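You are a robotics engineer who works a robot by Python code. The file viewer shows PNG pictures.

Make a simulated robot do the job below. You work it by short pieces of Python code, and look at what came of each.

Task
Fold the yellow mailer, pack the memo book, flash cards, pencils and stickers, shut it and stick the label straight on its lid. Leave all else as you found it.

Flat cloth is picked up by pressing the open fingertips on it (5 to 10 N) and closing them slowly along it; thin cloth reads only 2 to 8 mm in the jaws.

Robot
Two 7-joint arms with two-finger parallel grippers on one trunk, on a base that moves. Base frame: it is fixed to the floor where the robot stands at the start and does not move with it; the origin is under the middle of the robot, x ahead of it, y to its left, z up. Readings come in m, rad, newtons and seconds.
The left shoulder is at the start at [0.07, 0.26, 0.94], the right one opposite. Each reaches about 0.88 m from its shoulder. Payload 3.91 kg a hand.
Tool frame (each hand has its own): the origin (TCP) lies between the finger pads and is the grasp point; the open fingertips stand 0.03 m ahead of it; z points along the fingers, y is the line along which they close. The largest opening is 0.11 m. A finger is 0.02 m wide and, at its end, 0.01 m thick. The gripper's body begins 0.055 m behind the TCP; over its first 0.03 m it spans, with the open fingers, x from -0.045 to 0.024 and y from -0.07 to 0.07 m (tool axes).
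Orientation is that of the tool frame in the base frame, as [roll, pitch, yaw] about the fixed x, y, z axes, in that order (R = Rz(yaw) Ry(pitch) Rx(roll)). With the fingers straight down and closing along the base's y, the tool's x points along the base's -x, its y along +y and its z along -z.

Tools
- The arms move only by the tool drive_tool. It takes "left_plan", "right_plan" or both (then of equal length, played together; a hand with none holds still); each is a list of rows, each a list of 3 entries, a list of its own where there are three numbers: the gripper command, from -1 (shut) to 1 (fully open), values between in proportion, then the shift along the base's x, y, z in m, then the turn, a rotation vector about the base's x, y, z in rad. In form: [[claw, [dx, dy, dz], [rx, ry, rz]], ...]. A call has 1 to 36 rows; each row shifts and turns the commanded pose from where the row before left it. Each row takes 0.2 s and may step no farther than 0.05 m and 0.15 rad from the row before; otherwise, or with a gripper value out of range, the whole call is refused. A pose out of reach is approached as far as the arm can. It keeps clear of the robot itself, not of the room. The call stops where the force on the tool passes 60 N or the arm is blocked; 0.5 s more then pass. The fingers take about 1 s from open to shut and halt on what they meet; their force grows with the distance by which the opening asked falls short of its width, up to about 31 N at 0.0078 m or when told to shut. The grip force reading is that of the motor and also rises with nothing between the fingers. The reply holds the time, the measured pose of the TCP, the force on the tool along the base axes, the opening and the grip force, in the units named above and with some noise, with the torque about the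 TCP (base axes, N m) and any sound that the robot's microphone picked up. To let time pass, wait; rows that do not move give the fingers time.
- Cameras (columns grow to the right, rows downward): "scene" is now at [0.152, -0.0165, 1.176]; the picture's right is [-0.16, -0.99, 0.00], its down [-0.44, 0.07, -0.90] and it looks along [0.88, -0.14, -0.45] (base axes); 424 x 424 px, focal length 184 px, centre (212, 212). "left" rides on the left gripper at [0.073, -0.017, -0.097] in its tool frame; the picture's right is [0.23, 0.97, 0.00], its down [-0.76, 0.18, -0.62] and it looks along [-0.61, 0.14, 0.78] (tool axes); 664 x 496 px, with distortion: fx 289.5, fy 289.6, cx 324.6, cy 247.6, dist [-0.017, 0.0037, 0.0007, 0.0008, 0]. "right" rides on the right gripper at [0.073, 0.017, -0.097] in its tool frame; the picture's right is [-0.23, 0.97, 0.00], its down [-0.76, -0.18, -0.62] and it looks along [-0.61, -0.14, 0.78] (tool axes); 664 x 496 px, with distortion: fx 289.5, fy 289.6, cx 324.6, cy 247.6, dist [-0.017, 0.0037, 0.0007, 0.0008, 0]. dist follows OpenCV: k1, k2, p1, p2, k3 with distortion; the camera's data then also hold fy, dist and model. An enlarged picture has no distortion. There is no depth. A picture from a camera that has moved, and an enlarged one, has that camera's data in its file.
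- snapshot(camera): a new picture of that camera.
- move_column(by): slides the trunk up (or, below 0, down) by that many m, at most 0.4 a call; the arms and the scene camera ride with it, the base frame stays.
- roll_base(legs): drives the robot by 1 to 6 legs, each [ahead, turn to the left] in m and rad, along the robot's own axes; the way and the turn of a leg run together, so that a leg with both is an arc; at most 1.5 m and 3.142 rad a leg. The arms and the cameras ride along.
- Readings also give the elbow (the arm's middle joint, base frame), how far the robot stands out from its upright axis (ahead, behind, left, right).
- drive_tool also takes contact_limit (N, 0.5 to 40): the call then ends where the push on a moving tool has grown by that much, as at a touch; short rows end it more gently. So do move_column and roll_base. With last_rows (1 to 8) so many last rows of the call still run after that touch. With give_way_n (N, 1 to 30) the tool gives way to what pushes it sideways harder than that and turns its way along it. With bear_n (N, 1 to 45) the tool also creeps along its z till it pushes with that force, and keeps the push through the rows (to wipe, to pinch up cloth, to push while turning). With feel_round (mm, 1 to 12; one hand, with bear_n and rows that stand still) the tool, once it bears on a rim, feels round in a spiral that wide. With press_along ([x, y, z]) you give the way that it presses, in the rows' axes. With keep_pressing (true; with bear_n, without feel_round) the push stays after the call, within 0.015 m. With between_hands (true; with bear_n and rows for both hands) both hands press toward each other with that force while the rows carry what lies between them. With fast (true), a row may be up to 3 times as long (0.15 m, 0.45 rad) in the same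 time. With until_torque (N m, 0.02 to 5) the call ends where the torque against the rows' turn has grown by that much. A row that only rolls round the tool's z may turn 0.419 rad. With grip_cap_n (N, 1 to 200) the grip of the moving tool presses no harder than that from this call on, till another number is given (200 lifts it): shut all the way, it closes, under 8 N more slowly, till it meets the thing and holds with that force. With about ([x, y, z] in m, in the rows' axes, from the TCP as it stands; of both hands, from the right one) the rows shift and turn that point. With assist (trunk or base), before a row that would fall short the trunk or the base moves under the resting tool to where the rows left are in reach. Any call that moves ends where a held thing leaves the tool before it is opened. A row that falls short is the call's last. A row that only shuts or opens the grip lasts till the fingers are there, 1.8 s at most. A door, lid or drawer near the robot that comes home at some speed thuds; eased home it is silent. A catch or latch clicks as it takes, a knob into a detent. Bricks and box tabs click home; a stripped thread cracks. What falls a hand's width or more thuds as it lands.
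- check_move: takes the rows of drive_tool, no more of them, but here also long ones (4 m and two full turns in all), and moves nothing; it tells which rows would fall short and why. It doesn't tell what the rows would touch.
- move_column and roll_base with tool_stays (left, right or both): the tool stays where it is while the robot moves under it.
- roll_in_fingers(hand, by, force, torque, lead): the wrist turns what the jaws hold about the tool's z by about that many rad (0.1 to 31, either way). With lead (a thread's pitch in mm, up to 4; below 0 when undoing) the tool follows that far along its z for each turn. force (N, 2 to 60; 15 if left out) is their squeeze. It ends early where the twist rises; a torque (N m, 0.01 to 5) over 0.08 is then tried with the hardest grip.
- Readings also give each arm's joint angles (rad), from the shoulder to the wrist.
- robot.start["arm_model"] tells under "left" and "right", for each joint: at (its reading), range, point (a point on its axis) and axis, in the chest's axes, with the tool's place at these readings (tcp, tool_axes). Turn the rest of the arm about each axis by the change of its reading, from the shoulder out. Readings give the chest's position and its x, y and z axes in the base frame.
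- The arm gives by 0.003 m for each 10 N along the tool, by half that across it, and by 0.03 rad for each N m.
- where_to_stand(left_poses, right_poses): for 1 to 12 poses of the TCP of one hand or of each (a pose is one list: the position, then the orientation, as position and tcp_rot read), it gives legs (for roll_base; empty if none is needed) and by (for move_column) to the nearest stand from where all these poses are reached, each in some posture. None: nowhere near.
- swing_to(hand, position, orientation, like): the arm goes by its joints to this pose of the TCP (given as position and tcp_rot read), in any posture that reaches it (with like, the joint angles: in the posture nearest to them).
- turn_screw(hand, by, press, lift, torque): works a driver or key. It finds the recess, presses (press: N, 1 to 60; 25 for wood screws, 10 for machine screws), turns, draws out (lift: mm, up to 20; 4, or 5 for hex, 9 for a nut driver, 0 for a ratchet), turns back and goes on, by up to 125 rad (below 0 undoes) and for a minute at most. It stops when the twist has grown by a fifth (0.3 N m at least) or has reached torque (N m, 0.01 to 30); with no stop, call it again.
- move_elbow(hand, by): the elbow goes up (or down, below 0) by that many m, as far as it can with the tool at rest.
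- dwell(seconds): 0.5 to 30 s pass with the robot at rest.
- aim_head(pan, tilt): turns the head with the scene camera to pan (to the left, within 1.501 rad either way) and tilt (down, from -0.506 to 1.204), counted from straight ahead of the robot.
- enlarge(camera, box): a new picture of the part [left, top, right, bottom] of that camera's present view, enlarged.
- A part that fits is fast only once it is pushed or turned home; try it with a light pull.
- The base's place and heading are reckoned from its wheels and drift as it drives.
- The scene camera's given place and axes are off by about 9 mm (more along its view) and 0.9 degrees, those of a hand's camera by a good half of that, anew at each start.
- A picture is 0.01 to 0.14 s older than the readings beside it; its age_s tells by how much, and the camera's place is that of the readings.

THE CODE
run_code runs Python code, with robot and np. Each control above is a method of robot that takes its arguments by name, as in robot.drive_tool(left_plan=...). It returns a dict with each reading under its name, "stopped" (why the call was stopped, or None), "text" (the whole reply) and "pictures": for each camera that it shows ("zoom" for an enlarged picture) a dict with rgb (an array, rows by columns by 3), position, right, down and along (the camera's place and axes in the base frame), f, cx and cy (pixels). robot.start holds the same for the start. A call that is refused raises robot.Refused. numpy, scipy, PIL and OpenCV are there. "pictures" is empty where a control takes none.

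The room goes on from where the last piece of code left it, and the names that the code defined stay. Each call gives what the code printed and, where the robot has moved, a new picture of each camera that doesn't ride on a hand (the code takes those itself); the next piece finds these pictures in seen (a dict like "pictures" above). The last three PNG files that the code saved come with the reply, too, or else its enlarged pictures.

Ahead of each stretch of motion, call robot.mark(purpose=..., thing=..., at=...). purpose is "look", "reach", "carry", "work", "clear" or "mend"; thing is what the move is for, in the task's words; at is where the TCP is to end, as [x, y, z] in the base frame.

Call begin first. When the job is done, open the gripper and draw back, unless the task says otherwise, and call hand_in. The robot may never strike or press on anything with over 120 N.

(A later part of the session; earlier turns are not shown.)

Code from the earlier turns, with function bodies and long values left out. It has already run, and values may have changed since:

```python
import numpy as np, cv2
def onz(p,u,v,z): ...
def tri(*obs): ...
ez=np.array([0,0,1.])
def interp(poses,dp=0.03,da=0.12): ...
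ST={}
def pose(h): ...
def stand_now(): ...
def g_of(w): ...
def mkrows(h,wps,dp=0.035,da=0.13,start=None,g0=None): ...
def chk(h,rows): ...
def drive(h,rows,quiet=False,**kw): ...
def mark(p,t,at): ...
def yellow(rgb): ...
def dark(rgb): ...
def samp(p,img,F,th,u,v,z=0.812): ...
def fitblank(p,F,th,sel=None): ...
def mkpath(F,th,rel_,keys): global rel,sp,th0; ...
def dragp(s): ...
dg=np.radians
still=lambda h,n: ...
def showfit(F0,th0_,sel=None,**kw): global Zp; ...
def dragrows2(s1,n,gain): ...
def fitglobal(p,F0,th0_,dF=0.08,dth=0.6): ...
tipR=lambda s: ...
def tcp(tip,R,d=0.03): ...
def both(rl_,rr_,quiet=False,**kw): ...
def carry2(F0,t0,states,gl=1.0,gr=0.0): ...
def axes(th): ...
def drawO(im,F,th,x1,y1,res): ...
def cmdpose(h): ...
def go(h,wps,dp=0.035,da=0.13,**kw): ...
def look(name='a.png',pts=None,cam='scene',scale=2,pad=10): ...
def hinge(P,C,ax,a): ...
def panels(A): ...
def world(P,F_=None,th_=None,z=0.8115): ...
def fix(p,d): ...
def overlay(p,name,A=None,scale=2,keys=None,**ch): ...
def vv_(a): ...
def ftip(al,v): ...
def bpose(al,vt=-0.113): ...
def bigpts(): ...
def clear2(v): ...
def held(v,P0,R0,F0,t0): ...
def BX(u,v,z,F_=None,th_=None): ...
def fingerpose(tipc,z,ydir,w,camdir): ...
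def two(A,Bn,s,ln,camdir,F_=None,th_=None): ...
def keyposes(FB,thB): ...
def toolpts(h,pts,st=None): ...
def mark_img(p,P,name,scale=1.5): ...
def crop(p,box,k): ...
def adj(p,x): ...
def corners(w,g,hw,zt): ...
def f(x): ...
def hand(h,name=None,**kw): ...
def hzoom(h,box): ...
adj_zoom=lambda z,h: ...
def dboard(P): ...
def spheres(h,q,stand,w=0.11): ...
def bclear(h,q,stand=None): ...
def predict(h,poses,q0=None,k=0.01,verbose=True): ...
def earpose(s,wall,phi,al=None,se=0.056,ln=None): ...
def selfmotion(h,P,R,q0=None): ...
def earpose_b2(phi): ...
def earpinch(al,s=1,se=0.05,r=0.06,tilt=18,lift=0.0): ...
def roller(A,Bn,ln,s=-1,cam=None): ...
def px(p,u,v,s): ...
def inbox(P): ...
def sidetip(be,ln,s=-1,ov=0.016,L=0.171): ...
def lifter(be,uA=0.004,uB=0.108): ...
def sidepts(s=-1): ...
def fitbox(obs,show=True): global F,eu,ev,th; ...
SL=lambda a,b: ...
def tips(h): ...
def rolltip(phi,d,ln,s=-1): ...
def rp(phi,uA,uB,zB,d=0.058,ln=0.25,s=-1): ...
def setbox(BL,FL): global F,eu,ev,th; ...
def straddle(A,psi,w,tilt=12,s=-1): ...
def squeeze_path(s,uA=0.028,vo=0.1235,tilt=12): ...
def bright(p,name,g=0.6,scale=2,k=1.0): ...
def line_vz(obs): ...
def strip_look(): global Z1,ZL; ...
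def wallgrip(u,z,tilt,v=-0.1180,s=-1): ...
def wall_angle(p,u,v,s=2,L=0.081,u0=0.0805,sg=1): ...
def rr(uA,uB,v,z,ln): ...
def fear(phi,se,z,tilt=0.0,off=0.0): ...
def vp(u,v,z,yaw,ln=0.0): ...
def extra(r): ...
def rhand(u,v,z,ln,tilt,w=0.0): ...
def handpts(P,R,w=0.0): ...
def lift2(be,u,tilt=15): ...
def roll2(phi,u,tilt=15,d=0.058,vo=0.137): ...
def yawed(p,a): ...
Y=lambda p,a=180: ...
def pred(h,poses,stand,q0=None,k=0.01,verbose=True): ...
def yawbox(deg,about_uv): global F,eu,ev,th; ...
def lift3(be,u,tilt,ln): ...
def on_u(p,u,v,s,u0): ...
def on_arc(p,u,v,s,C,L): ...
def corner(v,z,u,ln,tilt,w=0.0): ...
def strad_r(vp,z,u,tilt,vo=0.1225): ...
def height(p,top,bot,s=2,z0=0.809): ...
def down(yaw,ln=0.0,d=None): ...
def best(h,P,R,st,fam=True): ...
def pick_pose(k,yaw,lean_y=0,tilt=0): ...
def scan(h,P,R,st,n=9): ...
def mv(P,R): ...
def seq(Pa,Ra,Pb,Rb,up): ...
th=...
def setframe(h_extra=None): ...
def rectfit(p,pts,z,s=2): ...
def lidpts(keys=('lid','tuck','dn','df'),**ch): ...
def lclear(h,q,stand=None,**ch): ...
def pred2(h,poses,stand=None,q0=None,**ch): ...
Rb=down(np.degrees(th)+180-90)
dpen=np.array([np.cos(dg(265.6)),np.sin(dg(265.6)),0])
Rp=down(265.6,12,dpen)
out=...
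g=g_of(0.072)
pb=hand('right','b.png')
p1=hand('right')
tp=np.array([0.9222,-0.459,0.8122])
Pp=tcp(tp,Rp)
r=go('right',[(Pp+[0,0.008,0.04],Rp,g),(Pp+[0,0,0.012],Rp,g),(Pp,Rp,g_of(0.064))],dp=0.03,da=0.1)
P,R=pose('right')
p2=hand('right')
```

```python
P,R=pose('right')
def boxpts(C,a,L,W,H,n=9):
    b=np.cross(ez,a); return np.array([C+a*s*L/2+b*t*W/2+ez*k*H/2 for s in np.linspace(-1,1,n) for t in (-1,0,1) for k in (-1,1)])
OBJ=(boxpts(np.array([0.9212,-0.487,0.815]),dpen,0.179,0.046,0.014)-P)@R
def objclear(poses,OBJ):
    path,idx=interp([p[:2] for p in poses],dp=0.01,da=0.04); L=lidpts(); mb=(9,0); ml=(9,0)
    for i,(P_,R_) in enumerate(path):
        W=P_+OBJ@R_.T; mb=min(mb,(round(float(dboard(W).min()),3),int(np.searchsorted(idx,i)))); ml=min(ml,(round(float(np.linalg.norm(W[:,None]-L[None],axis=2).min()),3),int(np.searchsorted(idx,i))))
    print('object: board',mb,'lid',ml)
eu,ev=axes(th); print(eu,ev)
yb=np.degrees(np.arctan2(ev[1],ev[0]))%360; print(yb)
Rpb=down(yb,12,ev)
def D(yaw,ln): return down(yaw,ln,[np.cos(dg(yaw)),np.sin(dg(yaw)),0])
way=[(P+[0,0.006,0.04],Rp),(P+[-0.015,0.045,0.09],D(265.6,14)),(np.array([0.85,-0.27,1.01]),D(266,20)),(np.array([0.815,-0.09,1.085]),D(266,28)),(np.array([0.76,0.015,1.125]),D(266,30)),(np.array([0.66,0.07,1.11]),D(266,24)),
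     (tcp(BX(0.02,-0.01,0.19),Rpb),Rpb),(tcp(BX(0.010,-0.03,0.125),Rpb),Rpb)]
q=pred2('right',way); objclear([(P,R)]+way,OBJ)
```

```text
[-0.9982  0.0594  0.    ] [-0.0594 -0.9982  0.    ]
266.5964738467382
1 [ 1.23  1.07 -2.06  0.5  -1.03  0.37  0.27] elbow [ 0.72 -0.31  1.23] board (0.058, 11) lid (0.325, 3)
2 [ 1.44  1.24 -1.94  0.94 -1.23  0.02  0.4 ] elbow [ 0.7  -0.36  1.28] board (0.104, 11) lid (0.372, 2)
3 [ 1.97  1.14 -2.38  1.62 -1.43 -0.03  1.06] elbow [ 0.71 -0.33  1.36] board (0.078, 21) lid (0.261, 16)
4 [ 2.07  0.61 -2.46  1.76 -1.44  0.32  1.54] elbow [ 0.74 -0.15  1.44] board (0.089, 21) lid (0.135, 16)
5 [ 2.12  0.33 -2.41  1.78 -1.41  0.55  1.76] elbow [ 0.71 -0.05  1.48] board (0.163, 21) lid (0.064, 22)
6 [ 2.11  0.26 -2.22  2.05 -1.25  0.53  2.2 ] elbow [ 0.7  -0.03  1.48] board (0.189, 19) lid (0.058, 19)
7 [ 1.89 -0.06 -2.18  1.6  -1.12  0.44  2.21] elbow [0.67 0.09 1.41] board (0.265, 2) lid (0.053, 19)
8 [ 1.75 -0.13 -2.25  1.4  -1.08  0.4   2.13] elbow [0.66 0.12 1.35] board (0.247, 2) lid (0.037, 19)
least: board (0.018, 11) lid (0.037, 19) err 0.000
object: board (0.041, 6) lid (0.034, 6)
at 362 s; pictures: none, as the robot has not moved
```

```python
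rows=mkrows('right',[(a,b,-1) for a,b in way],dp=0.045,da=0.145,g0=-1); chk('right',rows)
r=drive('right',[[-1,[0,0,0],[0,0,0]]],grip_cap_n=22)
Pe=tcp(BX(0.005,-0.031,0.018),Rpb)
mark('carry','pencils',Pe)
r=go('right',[(a,b,-1) for a,b in way[:2]],dp=0.03,da=0.145)
p3=hand('right'); bright(p3,'a.png',g=0.8,scale=1.5)
```

```text
check right 25 : every row is in reach
t=363.5 stopped=None
 right p=[ 0.9233 -0.4505  0.8406] e=[ 3.14  -0.21  -1.648] F=[-0.1, -0.4, -0.3] T=[0.01, 0.0, 0.0] open=0.0445 gf=19.7
   q=[ 1.08  0.94 -2.27  0.31 -0.81  0.64  0.44] elbow=[ 0.71 -0.28  1.18]
 chest z 1.309 base [0.1841, 0.0415, 0.568] | right joints allow a turn about the tool's z of: [2.443, -3.665]
t=365.4 stopped=None
 right p=[ 0.909  -0.4067  0.932 ] e=[-3.141 -0.247 -1.648] F=[0.1, 1.2, -0.7] T=[0.07, -0.03, 0.0] open=0.0444 gf=19.2
   q=[ 1.42  1.23 -1.92  0.93 -1.23  0.02  0.39] elbow=[ 0.7  -0.36  1.28]
 chest z 1.311 base [0.1841, 0.0415, 0.568] | right joints allow a turn about the tool's z of: [2.793, -3.491]
at 365 s; pictures: scene, a.png
```

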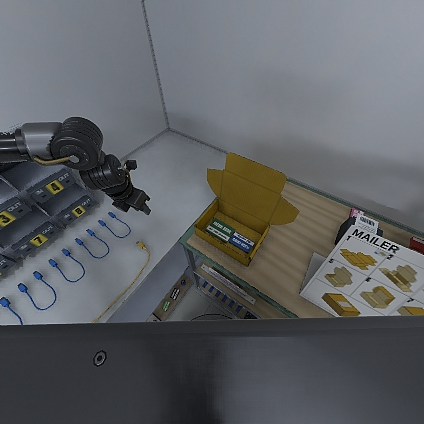

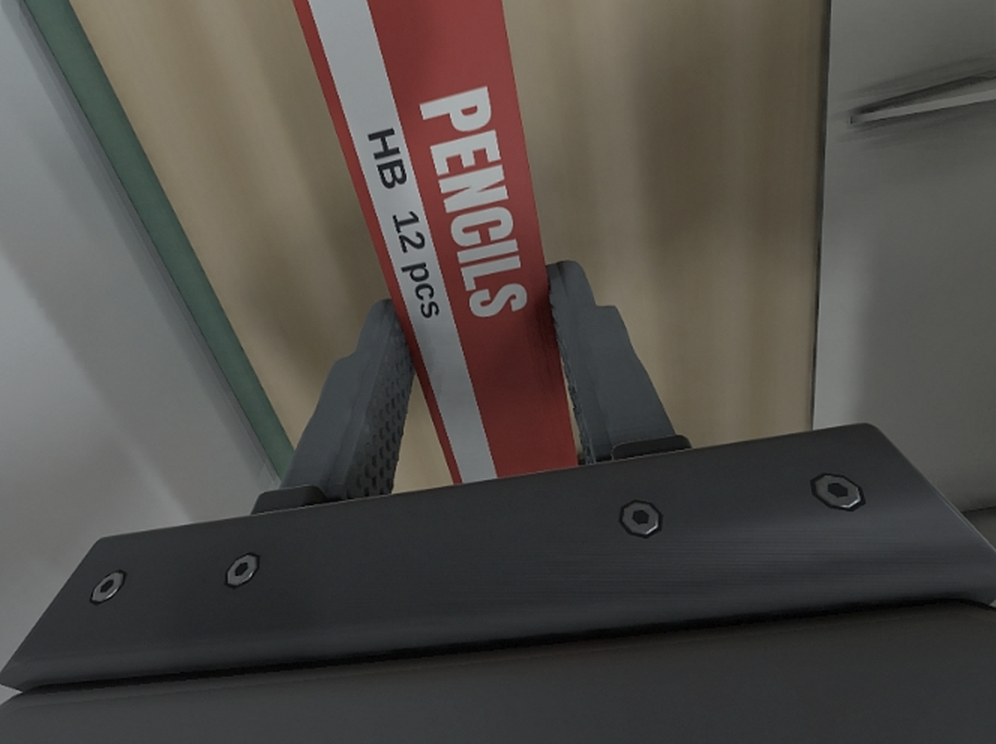

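```python
r=go('right',[(a,b,-1) for a,b in way[2:]],dp=0.042,da=0.145)
print(tips('right'))
p=hand('right','a.png')
pz=look('b.png')
P,R=pose('right'); W=P+OBJ@R.T; Wb=np.array([inbox(w) for w in W]); print(Wb.min(0),Wb.max(0))
```

```text
t=371.2 stopped=None
 right p=[0.6431 0.2668 0.9646] e=[ 3.139 -0.205 -1.626] F=[-0.6, 0.8, -0.9] T=[0.01, -0.04, 0.04] open=0.0444 gf=18.8
   q=[ 1.73 -0.12 -2.22  1.39 -1.11  0.38  2.11] elbow=[0.66 0.12 1.35]
 chest z 1.310 base [0.1841, 0.0415, 0.568] | right joints allow a turn about the tool's z of: [1.047, -5.236]
[array([-0.016 , -0.0299,  0.1242]), array([ 0.0374, -0.0297,  0.1243])]
[-0.0128 -0.0886  0.1199] [0.034  0.0906 0.1349]
at 371 s; pictures: scene, a.png, b.png
```

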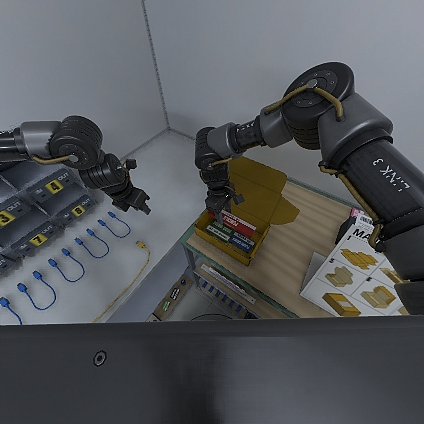

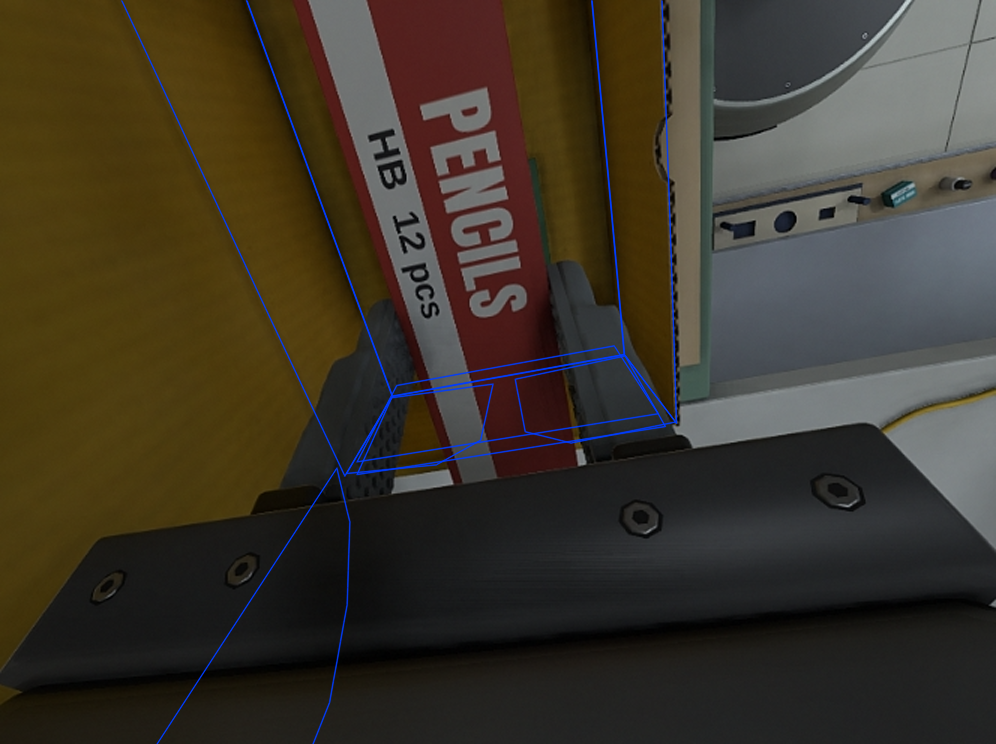

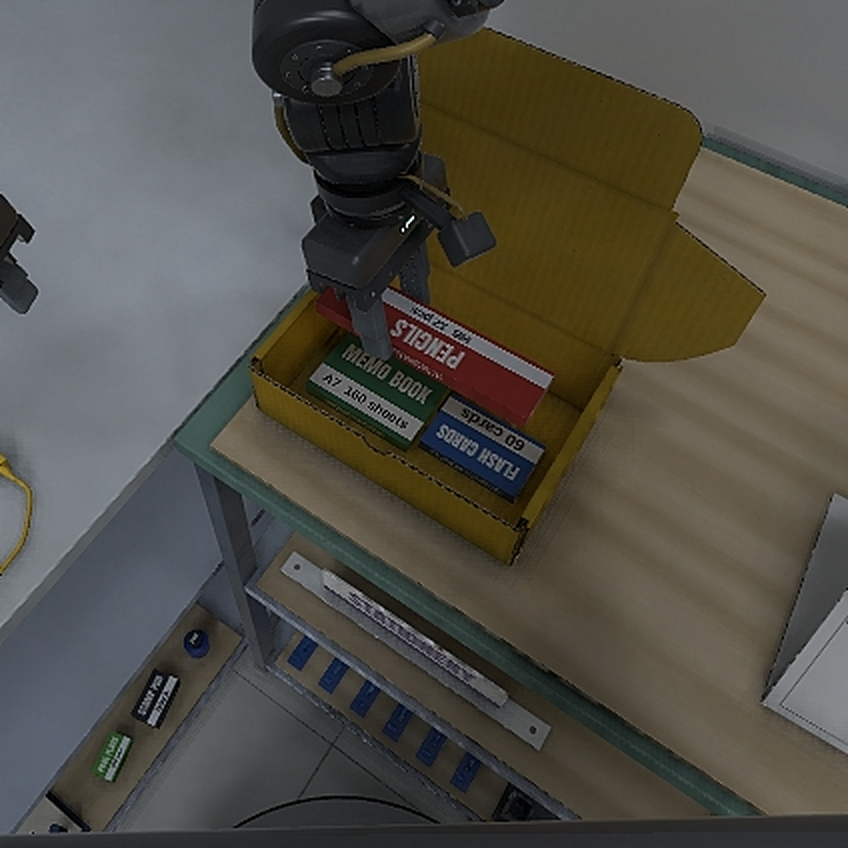

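```python
r=go('right',[(tcp(BX(0.006,-0.031,0.07),Rpb),Rpb,None),(tcp(BX(0.005,-0.031,0.034),Rpb),Rpb,None)],dp=0.03)
print(tips('right'))
r=go('right',[(tcp(BX(0.005,-0.031,0.014),Rpb),Rpb,None)],dp=0.004,contact_limit=3.5)
print(tips('right')); extra(r)
P,R=pose('right'); W=P+OBJ@R.T; Wb=np.array([inbox(w) for w in W]); print(Wb.min(0),Wb.max(0))
p=hand('right','a.png'); pz=look('b.png')
```

```text
t=372.7 stopped=None
 right p=[0.6482 0.2679 0.8733] e=[-3.14  -0.21  -1.634] F=[0.2, 0.2, 0.1] T=[0.03, 0.02, 0.0] open=0.0444 gf=19.1
   q=[ 1.48 -0.15 -2.22  1.14 -1.15  0.26  1.96] elbow=[0.65 0.12 1.26]
 chest z 1.311 base [0.1841, 0.0415, 0.568] | right joints allow a turn about the tool's z of: [1.222, -5.061]
[array([-0.0211, -0.0309,  0.033 ]), array([ 0.0323, -0.0311,  0.0329])]
t=374.5 stopped=stopped in row 5 (right hand): the force on the tool changed by as much as was asked; the commanded pose now lies on the row's line, as far along as the tool got
 right p=[0.65   0.2696 0.8582] e=[-3.14  -0.21  -1.634] F=[-0.9, 0.2, 0.3] T=[-0.01, 0.06, -0.01] open=0.0444 gf=19.4
   q=[ 1.44 -0.16 -2.2   1.07 -1.17  0.23  1.91] elbow=[0.65 0.12 1.24]
 chest z 1.311 base [0.1841, 0.0415, 0.568] | right joints allow a turn about the tool's z of: [1.222, -5.061] | stopped in row 5 (right hand): the force on the tool changed by as much as was asked; the commanded pose now lies on the row's line, as far along as the tool got
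[array([-0.0228, -0.0327,  0.0179]), array([ 0.0306, -0.0329,  0.0178])]
[]
[-0.0192 -0.0916  0.0142] [0.0273 0.0875 0.0282]
at 374 s; pictures: scene, a.png, b.png
```

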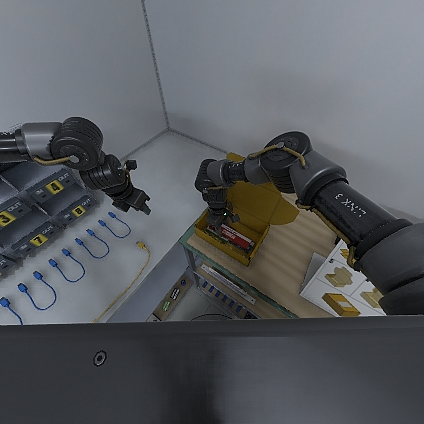

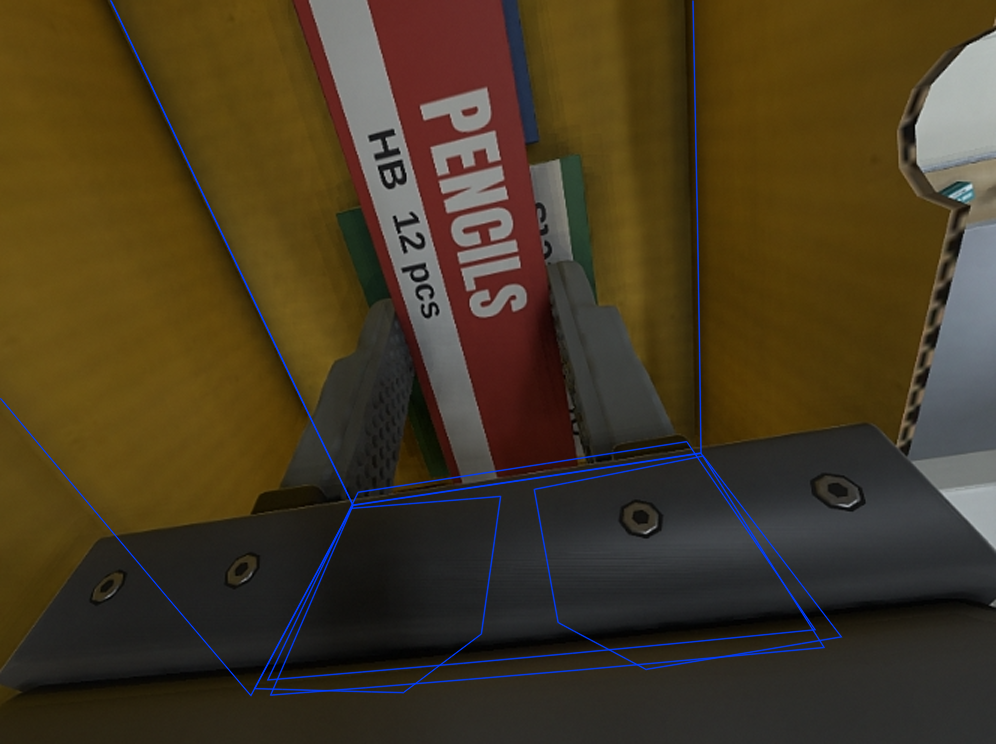

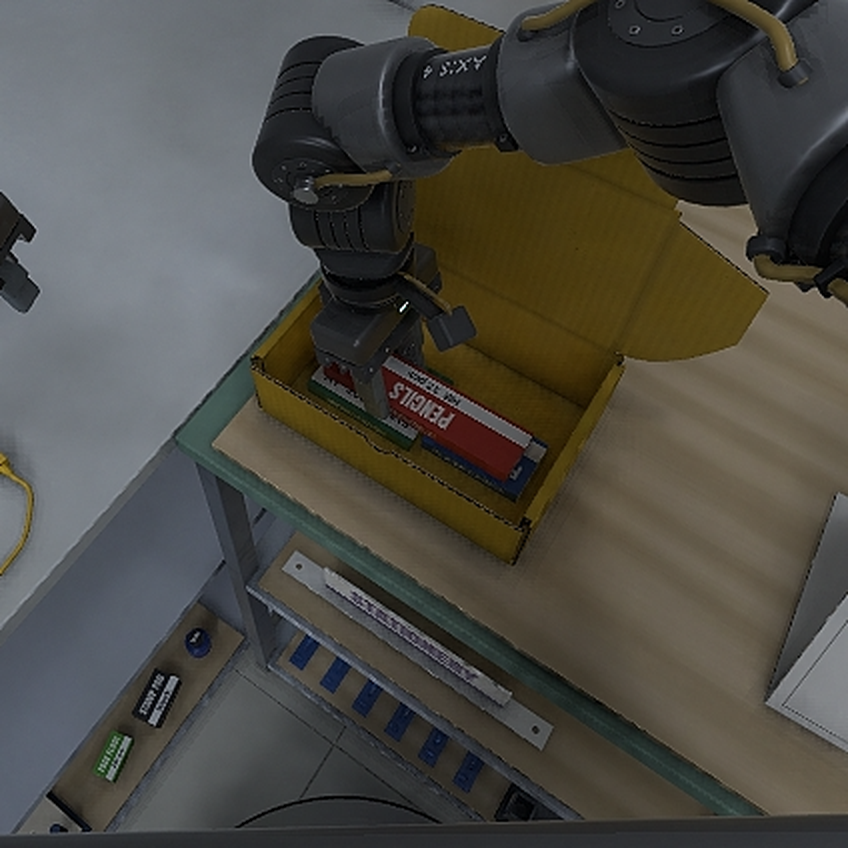

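```python
st=stand_now()
def stand_h(hd,dz,ahead=0):
    return (st[0]+ahead*np.cos(hd),st[1]+ahead*np.sin(hd),hd,st[3]+dz)
for yaw in (183,3):
  for hd in (0.568,0.66):
    for dz in (0,-0.03,-0.05):
      for ln in (0,5,9):
        R_=down(yaw,ln,[1,0,0]); P_=tcp([1.022,-0.212,0.8115],R_)
        b=best('right',P_,R_,stand_h(hd,dz))
        if b is not None: print(yaw,hd,dz,ln,(round(float(b[0]),2),np.round(b[1],2),b[2]))
```

```text
183 0.568 0 9 (0.28, array([ 1.26,  0.73, -2.28,  0.46, -0.67,  0.54,  2.25]), 0.04)
183 0.568 -0.03 5 (0.15, array([ 1.3 ,  0.68, -2.41,  0.36, -0.73,  0.72,  2.25]), 0.024)
183 0.568 -0.03 9 (0.33, array([ 1.36,  0.8 , -2.23,  0.6 , -0.76,  0.44,  2.2 ]), 0.042)
183 0.568 -0.05 5 (0.2, array([ 1.38,  0.73, -2.37,  0.46, -0.8 ,  0.65,  2.2 ]), 0.028)
183 0.568 -0.05 9 (0.32, array([ 1.42,  0.83, -2.24,  0.68, -0.8 ,  0.41,  2.2 ]), 0.041)
183 0.66 0 5 (0.3, array([ 1.2 ,  0.81, -2.26,  0.38, -0.72,  0.65,  2.2 ]), 0.039)
183 0.66 0 9 (0.43, array([ 1.23,  0.92, -2.08,  0.61, -0.75,  0.38,  2.15]), 0.054)
183 0.66 -0.03 0 (0.02, array([ 1.27,  0.77, -2.54,  0.33, -0.63,  0.91,  2.35]), 0.029)
183 0.66 -0.03 5 (0.34, array([ 1.32,  0.89, -2.23,  0.55, -0.81,  0.53,  2.15]), 0.046)
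183 0.66 -0.03 9 (0.39, array([ 1.36,  0.98, -2.18,  0.76, -0.76,  0.35,  2.2 ]), 0.057)
183 0.66 -0.05 0 (0.09, array([ 1.31,  0.78, -2.47,  0.32, -0.79,  0.87,  2.2 ]), 0.023)
183 0.66 -0.05 5 (0.33, array([ 1.38,  0.92, -2.18,  0.6 , -0.89,  0.47,  2.1 ]), 0.041)
183 0.66 -0.05 9 (0.38, array([ 1.4 ,  1.02, -2.12,  0.8 , -0.84,  0.3 ,  2.15]), 0.048)
3 0.568 0 9 (0.29, array([ 1.26,  0.73, -2.28,  0.45, -0.68,  0.53, -0.9 ]), 0.04)
3 0.568 -0.03 5 (0.16, array([ 1.3 ,  0.68, -2.41,  0.35, -0.73,  0.73, -0.9 ]), 0.022)
3 0.568 -0.03 9 (0.33, array([ 1.35,  0.8 , -2.22,  0.6 , -0.77,  0.44, -0.95]), 0.041)
3 0.568 -0.05 5 (0.2, array([ 1.37,  0.72, -2.36,  0.46, -0.81,  0.65, -0.95]), 0.027)
3 0.568 -0.05 9 (0.32, array([ 1.42,  0.83, -2.23,  0.68, -0.81,  0.4 , -0.95]), 0.04)
3 0.66 0 5 (0.3, array([ 1.2 ,  0.8 , -2.26,  0.37, -0.73,  0.65, -0.95]), 0.038)
3 0.66 0 9 (0.43, array([ 1.25,  0.92, -2.14,  0.63, -0.71,  0.4 , -0.95]), 0.058)
3 0.66 -0.03 0 (0.03, array([ 1.26,  0.76, -2.54,  0.32, -0.64,  0.91, -0.8 ]), 0.028)
3 0.66 -0.03 5 (0.35, array([ 1.32,  0.89, -2.22,  0.54, -0.82,  0.53, -1.  ]), 0.045)
3 0.66 -0.03 9 (0.38, array([ 1.31,  0.99, -2.03,  0.72, -0.84,  0.3 , -1.04]), 0.047)
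3 0.66 -0.05 0 (0.1, array([ 1.3 ,  0.77, -2.47,  0.31, -0.8 ,  0.88, -0.95]), 0.022)
3 0.66 -0.05 5 (0.34, array([ 1.39,  0.93, -2.23,  0.63, -0.86,  0.49, -1.  ]), 0.045)
3 0.66 -0.05 9 (0.38, array([ 1.43,  1.01, -2.19,  0.82, -0.8 ,  0.32, -0.95]), 0.053)
at 374 s; pictures: none, as the robot has not moved
```

```python
def D2(yaw,ln,dyaw): return down(yaw,ln,[np.cos(dg(dyaw)),np.sin(dg(dyaw)),0])
Rs=D2(181,9,1); ts=np.array([1.024,-0.212,0.8122]); Ps=tcp(ts,Rs)
out=[(tcp(BX(0.008,-0.03,0.125),Rpb),Rpb),(tcp(BX(0.018,0.0,0.19),D(266,8)),D(266,8)),
     (np.array([0.66,0.08,1.08]),D2(266,8,290)),(np.array([0.76,0.0,1.09]),D2(255,14,330)),(np.array([0.87,-0.09,1.06]),D2(222,18,350)),
     (np.array([0.975,-0.19,0.985]),D2(190,18,0)),(Ps+[-0.006,0,0.085],D2(181,14,1)),(Ps+[0,0,0.04],D2(181,11,1)),(Ps,Rs)]
q=pred2('right',out)
rows=mkrows('right',[(P,R,None) for P,R in out],dp=0.045,da=0.145); chk('right',rows)
LAB=np.array([(0.8581,-0.2511,0.883),(0.863,-0.1751,0.883),(0.9773,-0.1823,0.883),(0.9722,-0.2583,0.883)])
LP=np.array([LAB[0]+(LAB[1]-LAB[0])*s+(LAB[3]-LAB[0])*t for s in np.linspace(0,1,12) for t in np.linspace(0,1,20)])
def in_tool_clear(P,R,X):
    L=(X-P)@R
    def bd(lo,hi): return np.linalg.norm(np.maximum(0,np.maximum(lo-L,L-hi)),axis=1).min()
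    return np.round([bd(np.array([-0.045,-0.07,-0.11]),np.array([0.024,0.07,-0.055])),bd(np.array([0.024,-0.04,-0.13]),np.array([0.1,0.04,-0.078])),bd(np.array([-0.012,-0.05,-0.055]),np.array([0.012,0.05,0.03]))],3)
for P_,R_ in out[-4:]: print(in_tool_clear(P_,R_,LP), handpts(P_,R_,0.07)[:,0].max())
```

```text
1 [ 1.65 -0.08 -2.07  1.34 -1.28  0.28  2.02] elbow [0.67 0.11 1.33] board (0.218, 11) lid (0.035, 19)
2 [ 1.78  0.07 -1.97  1.67 -1.28  0.26  2.2 ] elbow [0.7  0.06 1.38] board (0.238, 11) lid (0.051, 19)
3 [ 1.98  0.45 -2.04  2.2  -1.26  0.18  2.31] elbow [ 0.74 -0.08  1.44] board (0.146, 23) lid (0.053, 19)
4 [ 2.08  0.68 -2.21  2.16 -1.3   0.01  2.2 ] elbow [ 0.74 -0.18  1.45] board (0.095, 23) lid (0.084, 22)
5 [ 2.04  0.99 -2.28  1.9  -1.21 -0.17  2.25] elbow [ 0.73 -0.28  1.4 ] board (0.074, 23) lid (0.133, 21)
6 [ 1.78  1.12 -2.21  1.38 -0.93 -0.06  2.25] elbow [ 0.72 -0.32  1.33] board (0.146, 23) lid (0.239, 23)
7 [ 1.54  0.98 -2.17  0.96 -0.83  0.18  2.26] elbow [ 0.74 -0.27  1.29] board (0.117, 11) lid (0.269, 23)
8 [ 1.39  0.85 -2.17  0.7  -0.78  0.34  2.22] elbow [ 0.75 -0.23  1.24] board (0.08, 11) lid (0.264, 12)
9 [ 1.23  0.7  -2.24  0.38 -0.71  0.56  2.22] elbow [ 0.74 -0.18  1.19] board (0.031, 11) lid (0.203, 14)
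least: board (0.031, 11) lid (0.019, 19) err 0.000
check right 26 : every row is in reach
[0.146 0.144 0.069] 1.0046082791579376
[0.091 0.095 0.033] 1.0448278414383816
[0.049 0.056 0.029] 1.0544266457400178
[0.013 0.02  0.023] 1.056773634433931
at 374 s; pictures: scene
```

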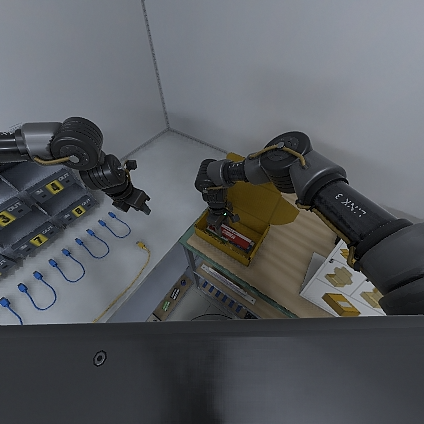

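```python
mark('clear','pencils',out[1][0])
g=g_of(0.066)
r=drive('right',[[g,[0,0,0],[0,0,0]]],grip_cap_n=200,quiet=True)
r=go('right',[(out[0][0],out[0][1],g),(out[1][0],out[1][1],g)],dp=0.045,da=0.145,quiet=True)
print(r['stopped'])
pb=hand('right','b.png')
mark('reach','stickers',Ps)
g=g_of(0.074)
r=go('right',[(P,R,g) for P,R in out[2:6]],dp=0.045,da=0.145)
p1=hand('right'); bright(p1,'a.png',g=0.8,scale=1.5)
```

```text
None
t=381.0 stopped=None
 right p=[ 0.9781 -0.1887  0.9846] e=[-3.084  0.315 -2.958] F=[0.8, -1.0, -0.2] T=[-0.03, -0.05, 0.0] open=0.0736 gf=0.2
   q=[ 1.71  1.12 -2.1   1.36 -0.96 -0.09  2.22] elbow=[ 0.72 -0.32  1.32]
 chest z 1.313 base [0.1841, 0.0415, 0.568] | right joints allow a turn about the tool's z of: [0.873, -5.236]
at 381 s; pictures: scene, b.png, a.png
```

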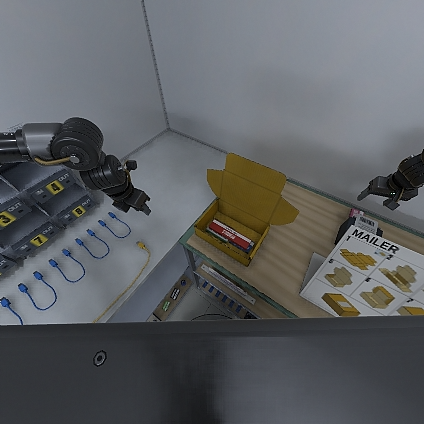

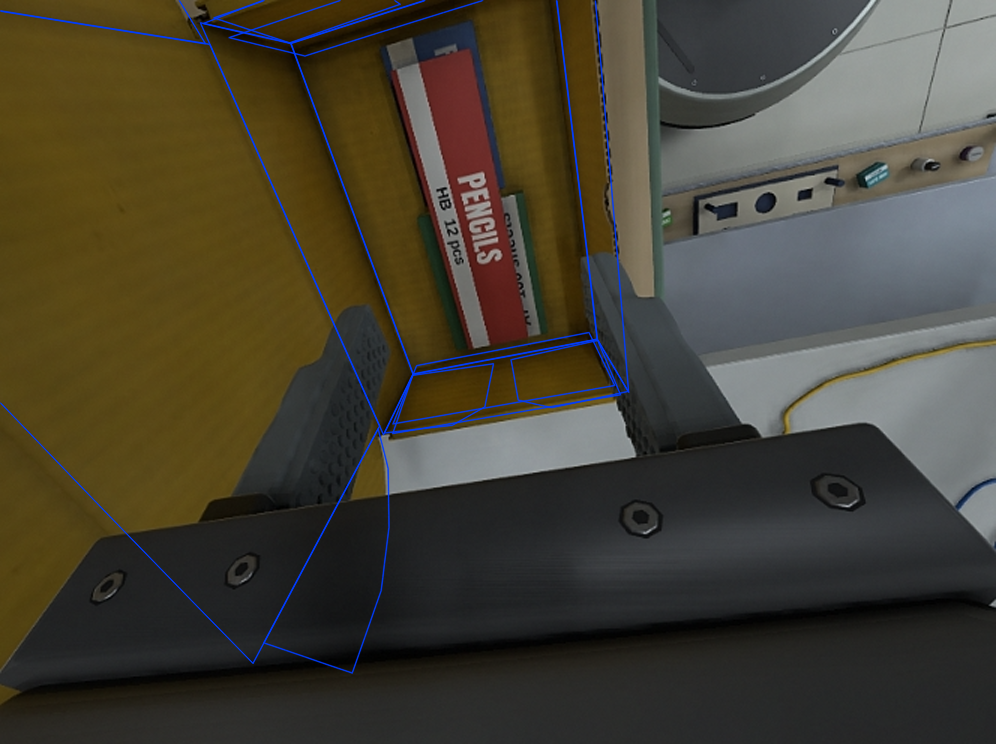

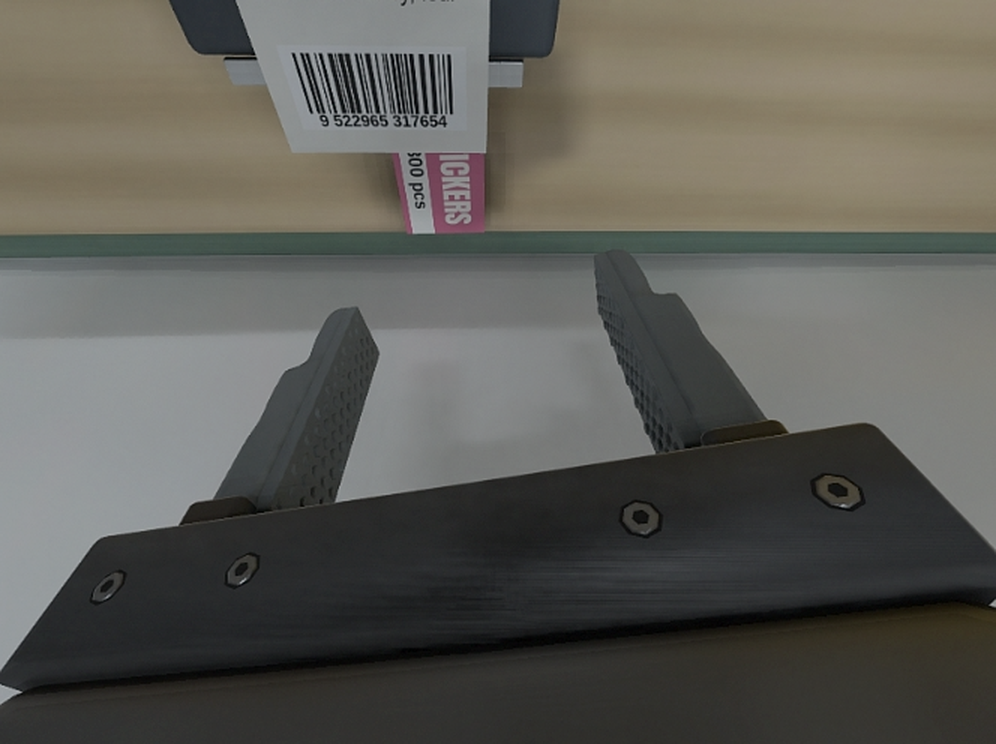

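```python
for z in (0.820,0.823):
    Q=[onz(*px(p1,*q,1.5),z) for q in [(406,233),(484,232),(486,153),(393,153)]]
    print(z,np.round(Q,4),'w',np.linalg.norm(Q[0]-Q[1]),'dirs',np.degrees(np.arctan2(*(Q[1]-Q[2])[1::-1])),np.degrees(np.arctan2(*(Q[0]-Q[3])[1::-1])),np.degrees(np.arctan2(*(Q[1]-Q[0])[1::-1])))
for z in (0.881,0.885):
    Q=[onz(*px(p1,*q,1.5),z) for q in [(291,152),(486,152),(490,0),(235,0)]]
    print(z,np.round(Q,4),'w',np.linalg.norm(Q[0]-Q[1]),'dirs',np.degrees(np.arctan2(*(Q[1]-Q[2])[1::-1])),np.degrees(np.arctan2(*(Q[0]-Q[3])[1::-1])),np.degrees(np.arctan2(*(Q[1]-Q[0])[1::-1])))
r=go('right',[(out[6][0],out[6][1],g)],dp=0.035,da=0.1)
p2=hand('right'); bright(p2,'a.png',g=0.8,scale=1.5)
```

```text
0.82 [[ 1.0644 -0.2396  0.82  ]
 [ 1.0669 -0.1891  0.82  ]
 [ 1.0135 -0.1853  0.82  ]
 [ 1.0104 -0.2359  0.82  ]] w 0.05059167979964934 dirs -4.071891127741525 -3.9418541932640383 87.14946444970516
0.823 [[ 1.0619 -0.2389  0.823 ]
 [ 1.0644 -0.189   0.823 ]
 [ 1.0117 -0.1852  0.823 ]
 [ 1.0087 -0.2352  0.823 ]] w 0.04992754983474288 dirs -4.071891127741559 -3.9418541932640334 87.14946444970528
0.881 [[ 0.9723 -0.2622  0.881 ]
 [ 0.9772 -0.1848  0.881 ]
 [ 0.9285 -0.1813  0.881 ]
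 [ 0.9241 -0.2591  0.881 ]] w 0.07748876691355323 dirs -4.0992920132521 -3.6771852227155675 86.39469387949724
0.885 [[ 0.9701 -0.2603  0.885 ]
 [ 0.9749 -0.1848  0.885 ]
 [ 0.9273 -0.1814  0.885 ]
 [ 0.923  -0.2573  0.885 ]] w 0.07563864385519885 dirs -4.099292013252091 -3.677185222715599 86.3946938794972
t=382.9 stopped=None
 right p=[ 1.01   -0.2148  0.9264] e=[ 3.14   0.242 -3.127] F=[0.1, -0.2, 0.7] T=[0.01, -0.01, -0.02] open=0.0736 gf=0.0
   q=[ 1.5   0.98 -2.08  0.95 -0.87  0.14  2.21] elbow=[ 0.74 -0.27  1.28]
 chest z 1.313 base [0.1841, 0.0415, 0.568] | right joints allow a turn about the tool's z of: [1.047, -5.411]
at 383 s; pictures: scene, a.png
```

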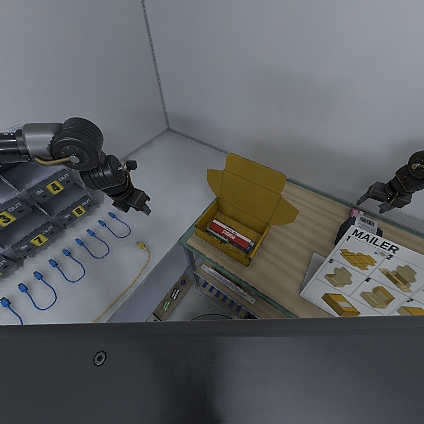

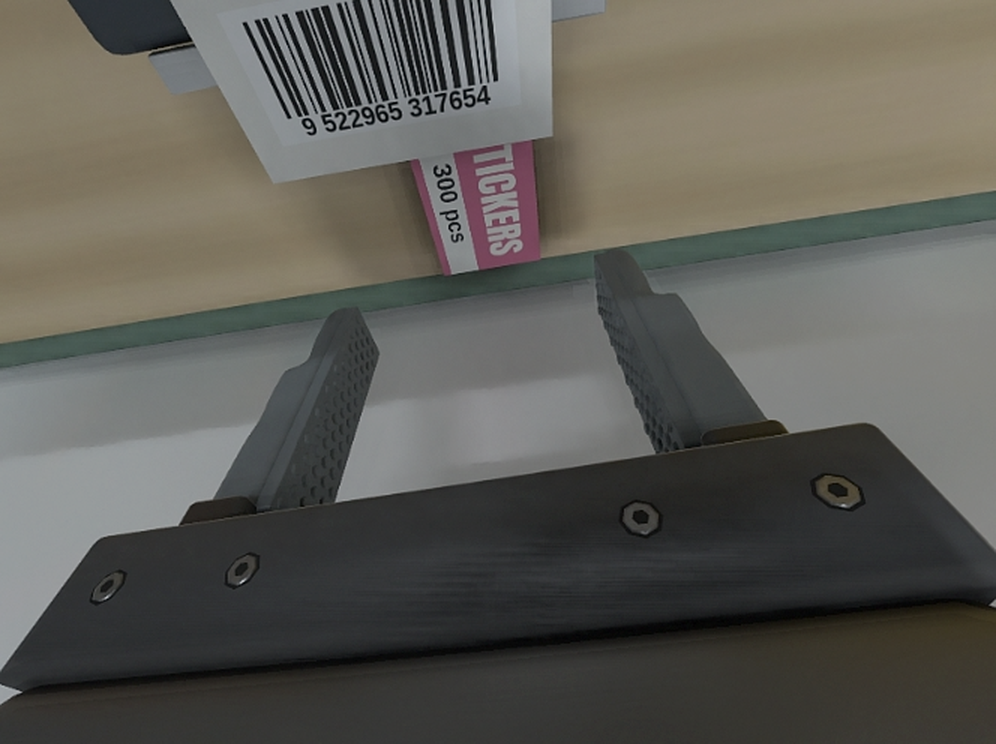

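```python
PL1,PL2=p1,p2
for a,b in [((291,152),(275,183)),((486,152),(553,135)),((406,233),(445,275)),((484,232),(540,259)),((233,85),(172,95)),((523,87),(605,13))]:
    X,e=tri(px(p1,*a,1.5),px(p2,*b,1.5)); print(np.round(X,4),np.round(e,4))
z=0.823
Q=[onz(*px(p2,*q,1.5),z) for q in [(445,275),(540,259),(533,141),(412,160)]]
print(z,np.round(Q,4),'w',np.linalg.norm(Q[0]-Q[1]),'dirs',np.degrees(np.arctan2(*(Q[1]-Q[2])[1::-1])),np.degrees(np.arctan2(*(Q[0]-Q[3])[1::-1])),np.degrees(np.arctan2(*(Q[1]-Q[0])[1::-1])))
LP=LP+[0,-0.002,0.002]
Rs=D2(176.3,9,-3.7); ts=np.array([1.029,-0.2115,0.8122]); Ps=tcp(ts,Rs)
w2=[(Ps+[0,0,0.04],D2(177,11,-3)),(Ps+[0,0,0.012],Rs),(Ps,Rs)]
for P_,R_ in w2: print(in_tool_clear(P_,R_,LP), handpts(P_,R_,0.07)[:,0].max())
q=pred2('right',w2); chk('right',mkrows('right',[(P,R,None) for P,R in w2],dp=0.03,da=0.1))
```

```text
[ 0.9746 -0.264   0.8768] [0.0002 0.0002]
[ 0.9763 -0.1845  0.8834] [0.0005 0.0005]
[ 1.0338 -0.23    0.8585] [0.0005 0.0005]
[ 1.0626 -0.1889  0.8256] [0.0003 0.0003]
[ 0.9469 -0.2719  0.8816] [0.0001 0.0001]
[ 0.9541 -0.1704  0.881 ] [0.0002 0.0002]
0.823 [[ 1.0628 -0.2379  0.823 ]
 [ 1.065  -0.1887  0.823 ]
 [ 1.0061 -0.1852  0.823 ]
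 [ 1.0021 -0.2344  0.823 ]] w 0.049189182125220575 dirs -3.480664983818559 -3.3112165171816006 87.35568884603092
[0.048 0.054 0.035] 1.0602655463152033
[0.025 0.03  0.031] 1.0628881442654161
[0.018 0.018 0.029] 1.0628881442654161
1 [ 1.34  0.81 -2.09  0.59 -0.84  0.34  2.21] elbow [ 0.75 -0.21  1.23] board (0.07, 11) lid (0.26, 11)
2 [ 1.22  0.66 -2.24  0.28 -0.76  0.6   2.26] elbow [ 0.74 -0.17  1.19] board (0.029, 11) lid (0.192, 14)
3 [ 1.19  0.64 -2.33  0.25 -0.66  0.67  2.37] elbow [ 0.74 -0.16  1.18] board (0.017, 11) lid (0.176, 14)
least: board (0.017, 11) lid (0.176, 14) err 0.000
check right 4 : every row is in reach
at 383 s; pictures: scene
```

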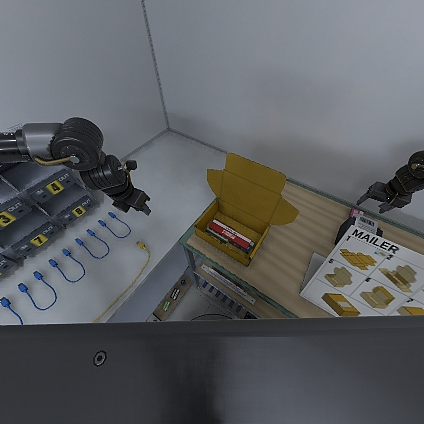

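```python
Rs=D2(176.5,10,-3.5); ts=np.array([1.026,-0.2112,0.8122]); Ps=tcp(ts,Rs)
w2=[(Ps+[0,0,0.04],D2(177,11.5,-3)),(Ps+[0,0,0.012],Rs),(Ps,Rs)]
for P_,R_ in w2: print(in_tool_clear(P_,R_,LP))
q=pred2('right',w2)
mark('reach','stickers',Ps)
r=go('right',[(w2[0][0],w2[0][1],g),(w2[1][0],Rs,g_of(0.07)),(Ps,Rs,g_of(0.067))],dp=0.025,da=0.1)
P,R=pose('right'); print('tip',P+0.03*R[:,2],bclear('right',np.array(ST['right_joint angles'])))
p3=hand('right'); bright(p3,'a.png',g=0.8,scale=1.5)
```

```text
[0.047 0.053 0.031]
[0.022 0.028 0.027]
[0.014 0.016 0.025]
1 [ 1.35  0.84 -2.07  0.66 -0.84  0.29  2.22] elbow [ 0.75 -0.23  1.24] board (0.073, 11) lid (0.264, 12)
2 [ 1.26  0.73 -2.12  0.43 -0.8   0.44  2.22] elbow [ 0.75 -0.19  1.2 ] board (0.042, 11) lid (0.223, 4)
3 [ 1.21  0.69 -2.16  0.34 -0.76  0.51  2.24] elbow [ 0.74 -0.18  1.19] board (0.026, 11) lid (0.2, 14)
least: board (0.026, 11) lid (0.2, 14) err 0.000
t=384.4 stopped=None
 right p=[ 1.0204 -0.2083  0.8422] e=[3.139 0.173 3.083] F=[-0.6, 0.2, 0.1] T=[0.0, 0.01, 0.01] open=0.0665 gf=0.0
   q=[ 1.24  0.7  -2.2   0.4  -0.73  0.5   2.28] elbow=[ 0.74 -0.19  1.19]
 chest z 1.311 base [0.1841, 0.0415, 0.568] | right joints allow a turn about the tool's z of: [0.873, -5.585]
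tip [ 1.0256 -0.2085  0.8126] (0.032, 11)
at 384 s; pictures: scene, a.png
```

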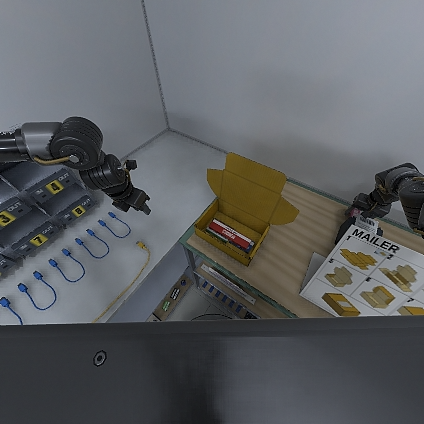

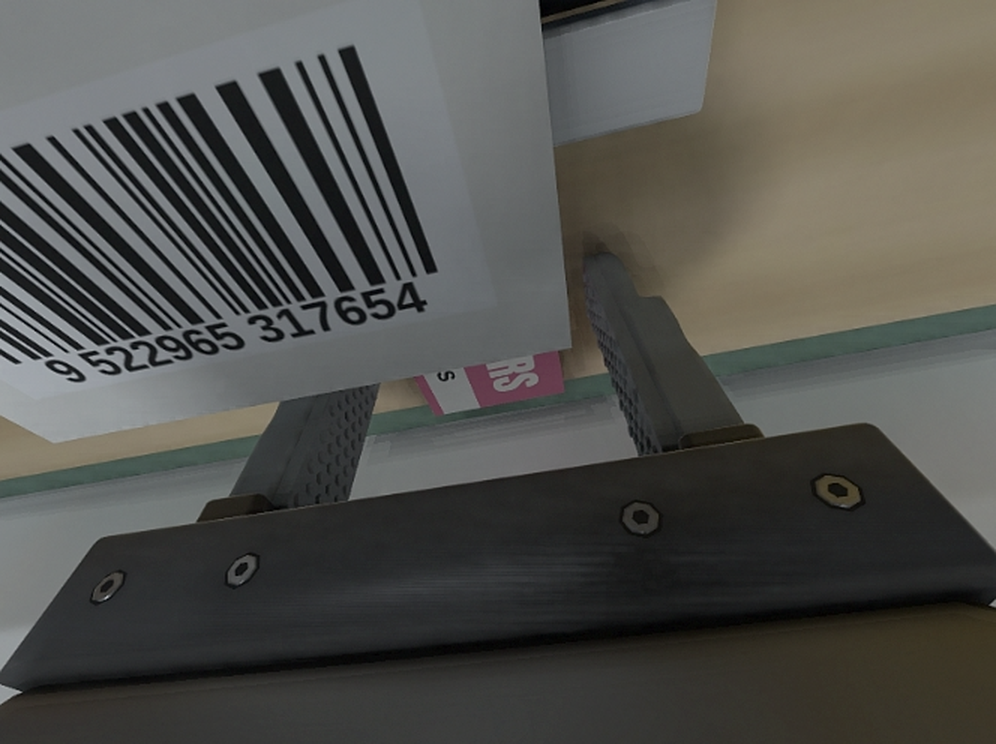

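```python
PL3=p3
for a,b,c in [((291,152),(275,183),(52,442)),((486,152),(553,135),(571,347)),((523,87),(605,13),(702,111))]:
    X,e=tri(px(p1,*a,1.5),px(p2,*b,1.5),px(p3,*c,1.5)); print(np.round(X,4),np.round(e,4))
P,R=pose('right')
ds=np.array([np.cos(dg(-3.5)),np.sin(dg(-3.5)),0])
OBJ=(boxpts(np.array([1.0265,-0.2085,0.815]),ds,0.076,0.049,0.014)-P)@R
Rsb=down(yb,10,-ev)
way=[(P+[0.006,0,0.04],D2(176.5,11.5,-3)),(P+[0.007,0,0.10],D2(178,15,-2)),(np.array([0.985,-0.19,1.0]),D2(190,18,0)),(np.array([0.87,-0.09,1.065]),D2(222,16,20)),
     (np.array([0.76,0.0,1.10]),D2(255,8,20)),(np.array([0.66,0.075,1.085]),D2(266,5,70)),(tcp(BX(0.018,0.02,0.19),Rsb),Rsb),(tcp(BX(0.010,0.0,0.125),Rsb),Rsb)]
q=pred2('right',way); objclear([(P,R)]+way,OBJ)
path,_=interp([(P,R)]+way[:3],dp=0.005); print('label',min(np.linalg.norm((a+OBJ@b.T)[:,None]-LP[None],axis=2).min() for a,b in path),'wall x',max((a+OBJ@b.T)[:,0].max() for a,b in path))
chk('right',mkrows('right',[(a,b,None) for a,b in way],dp=0.045,da=0.145))
```

```text
[ 0.9712 -0.2601  0.8844] [0.0008 0.0004 0.0007]
[ 0.9744 -0.1845  0.8872] [0.0007 0.0005 0.0003]
[ 0.9531 -0.1709  0.885 ] [0.0009 0.0003 0.0008]
1 [ 1.34  0.81 -2.08  0.59 -0.85  0.33  2.21] elbow [ 0.75 -0.21  1.23] board (0.068, 11) lid (0.257, 11)
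2 [ 1.5   0.96 -2.01  0.87 -0.93  0.13  2.2 ] elbow [ 0.74 -0.26  1.28] board (0.11, 11) lid (0.27, 23)
3 [ 1.68  1.13 -1.99  1.31 -1.05 -0.09  2.16] elbow [ 0.72 -0.32  1.32] board (0.143, 11) lid (0.247, 23)
4 [ 1.86  1.15 -1.94  1.87 -1.27 -0.14  2.11] elbow [ 0.71 -0.33  1.35] board (0.08, 23) lid (0.149, 21)
5 [ 1.98  0.89 -1.96  2.16 -1.36  0.04  2.07] elbow [ 0.74 -0.24  1.4 ] board (0.096, 23) lid (0.104, 22)
6 [ 1.94  0.64 -1.94  2.31 -1.22  0.05  2.28] elbow [ 0.75 -0.15  1.42] board (0.122, 23) lid (0.067, 19)
7 [ 1.77  0.33 -1.93  2.02 -1.09 -0.07  2.29] elbow [ 0.74 -0.03  1.37] board (0.201, 23) lid (0.052, 19)
8 [ 1.63  0.28 -1.99  1.86 -1.03 -0.15  2.17] elbow [ 0.74 -0.01  1.32] board (0.161, 11) lid (0.037, 19)
least: board (0.032, 11) lid (0.037, 19) err 0.000
object: board (0.071, 5) lid (0.029, 6)
label 0.02036077815639812 wall x 1.0752624518814338
check right 23 : every row is in reach
at 384 s; pictures: scene
```

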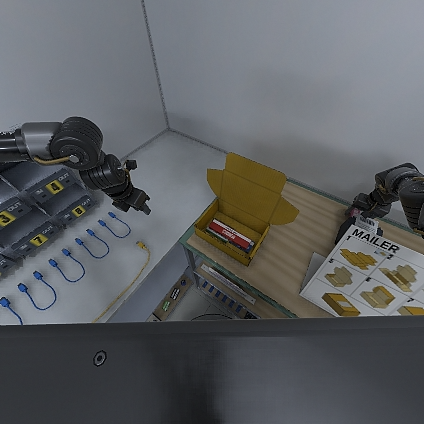

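```python
r=drive('right',[[-1,[0,0,0],[0,0,0]]],grip_cap_n=16)
Pe=tcp(BX(0.004,0.0,0.033),Rsb)
if 0.044<ST['right_opening']<0.054:
    mark('carry','stickers',Pe)
    r=go('right',[(a,b,-1) for a,b in way[:2]],dp=0.025,da=0.145)
    PL4=hand('right'); bright(PL4,'b.png',g=0.8,scale=1.5)
    if not r['stopped'] and 0.044<ST['right_opening']<0.054:
        r=go('right',[(a,b,-1) for a,b in way[2:]],dp=0.042,da=0.145)
        print(tips('right'))
        p=hand('right','a.png')
```

```text
t=385.7 stopped=None
 right p=[ 1.0206 -0.2088  0.8422] e=[3.139 0.172 3.083] F=[0.9, 0.3, 0.3] T=[-0.01, 0.04, -0.01] open=0.0492 gf=13.9
   q=[ 1.24  0.7  -2.2   0.39 -0.73  0.5   2.28] elbow=[ 0.74 -0.19  1.19]
 chest z 1.311 base [0.1841, 0.0415, 0.568] | right joints allow a turn about the tool's z of: [0.873, -5.585]
t=387.1 stopped=None
 right p=[ 1.0276 -0.2095  0.9423] e=[-3.138  0.268  3.103] F=[-0.2, 0.8, -0.9] T=[0.01, 0.0, 0.01] open=0.0492 gf=14.3
   q=[ 1.54  0.95 -2.11  0.9  -0.89  0.16  2.26] elbow=[ 0.75 -0.26  1.29]
 chest z 1.309 base [0.1841, 0.0415, 0.568] | right joints allow a turn about the tool's z of: [1.222, -5.411]
t=391.8 stopped=None
 right p=[0.6405 0.2265 0.967 ] e=[ 3.139  0.174 -1.627] F=[-0.2, 0.3, 0.2] T=[-0.05, -0.01, 0.0] open=0.0492 gf=14.2
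   q=[ 1.62  0.28 -1.97  1.86 -1.04 -0.16  2.16] elbow=[ 0.74 -0.02  1.32]
 chest z 1.311 base [0.1841, 0.0415, 0.568] | right joints allow a turn about the tool's z of: [0.873, -5.236]
[array([-0.0182, -0.0008,  0.1264]), array([ 0.04  , -0.0006,  0.1265])]
at 392 s; pictures: scene, b.png, a.png
```

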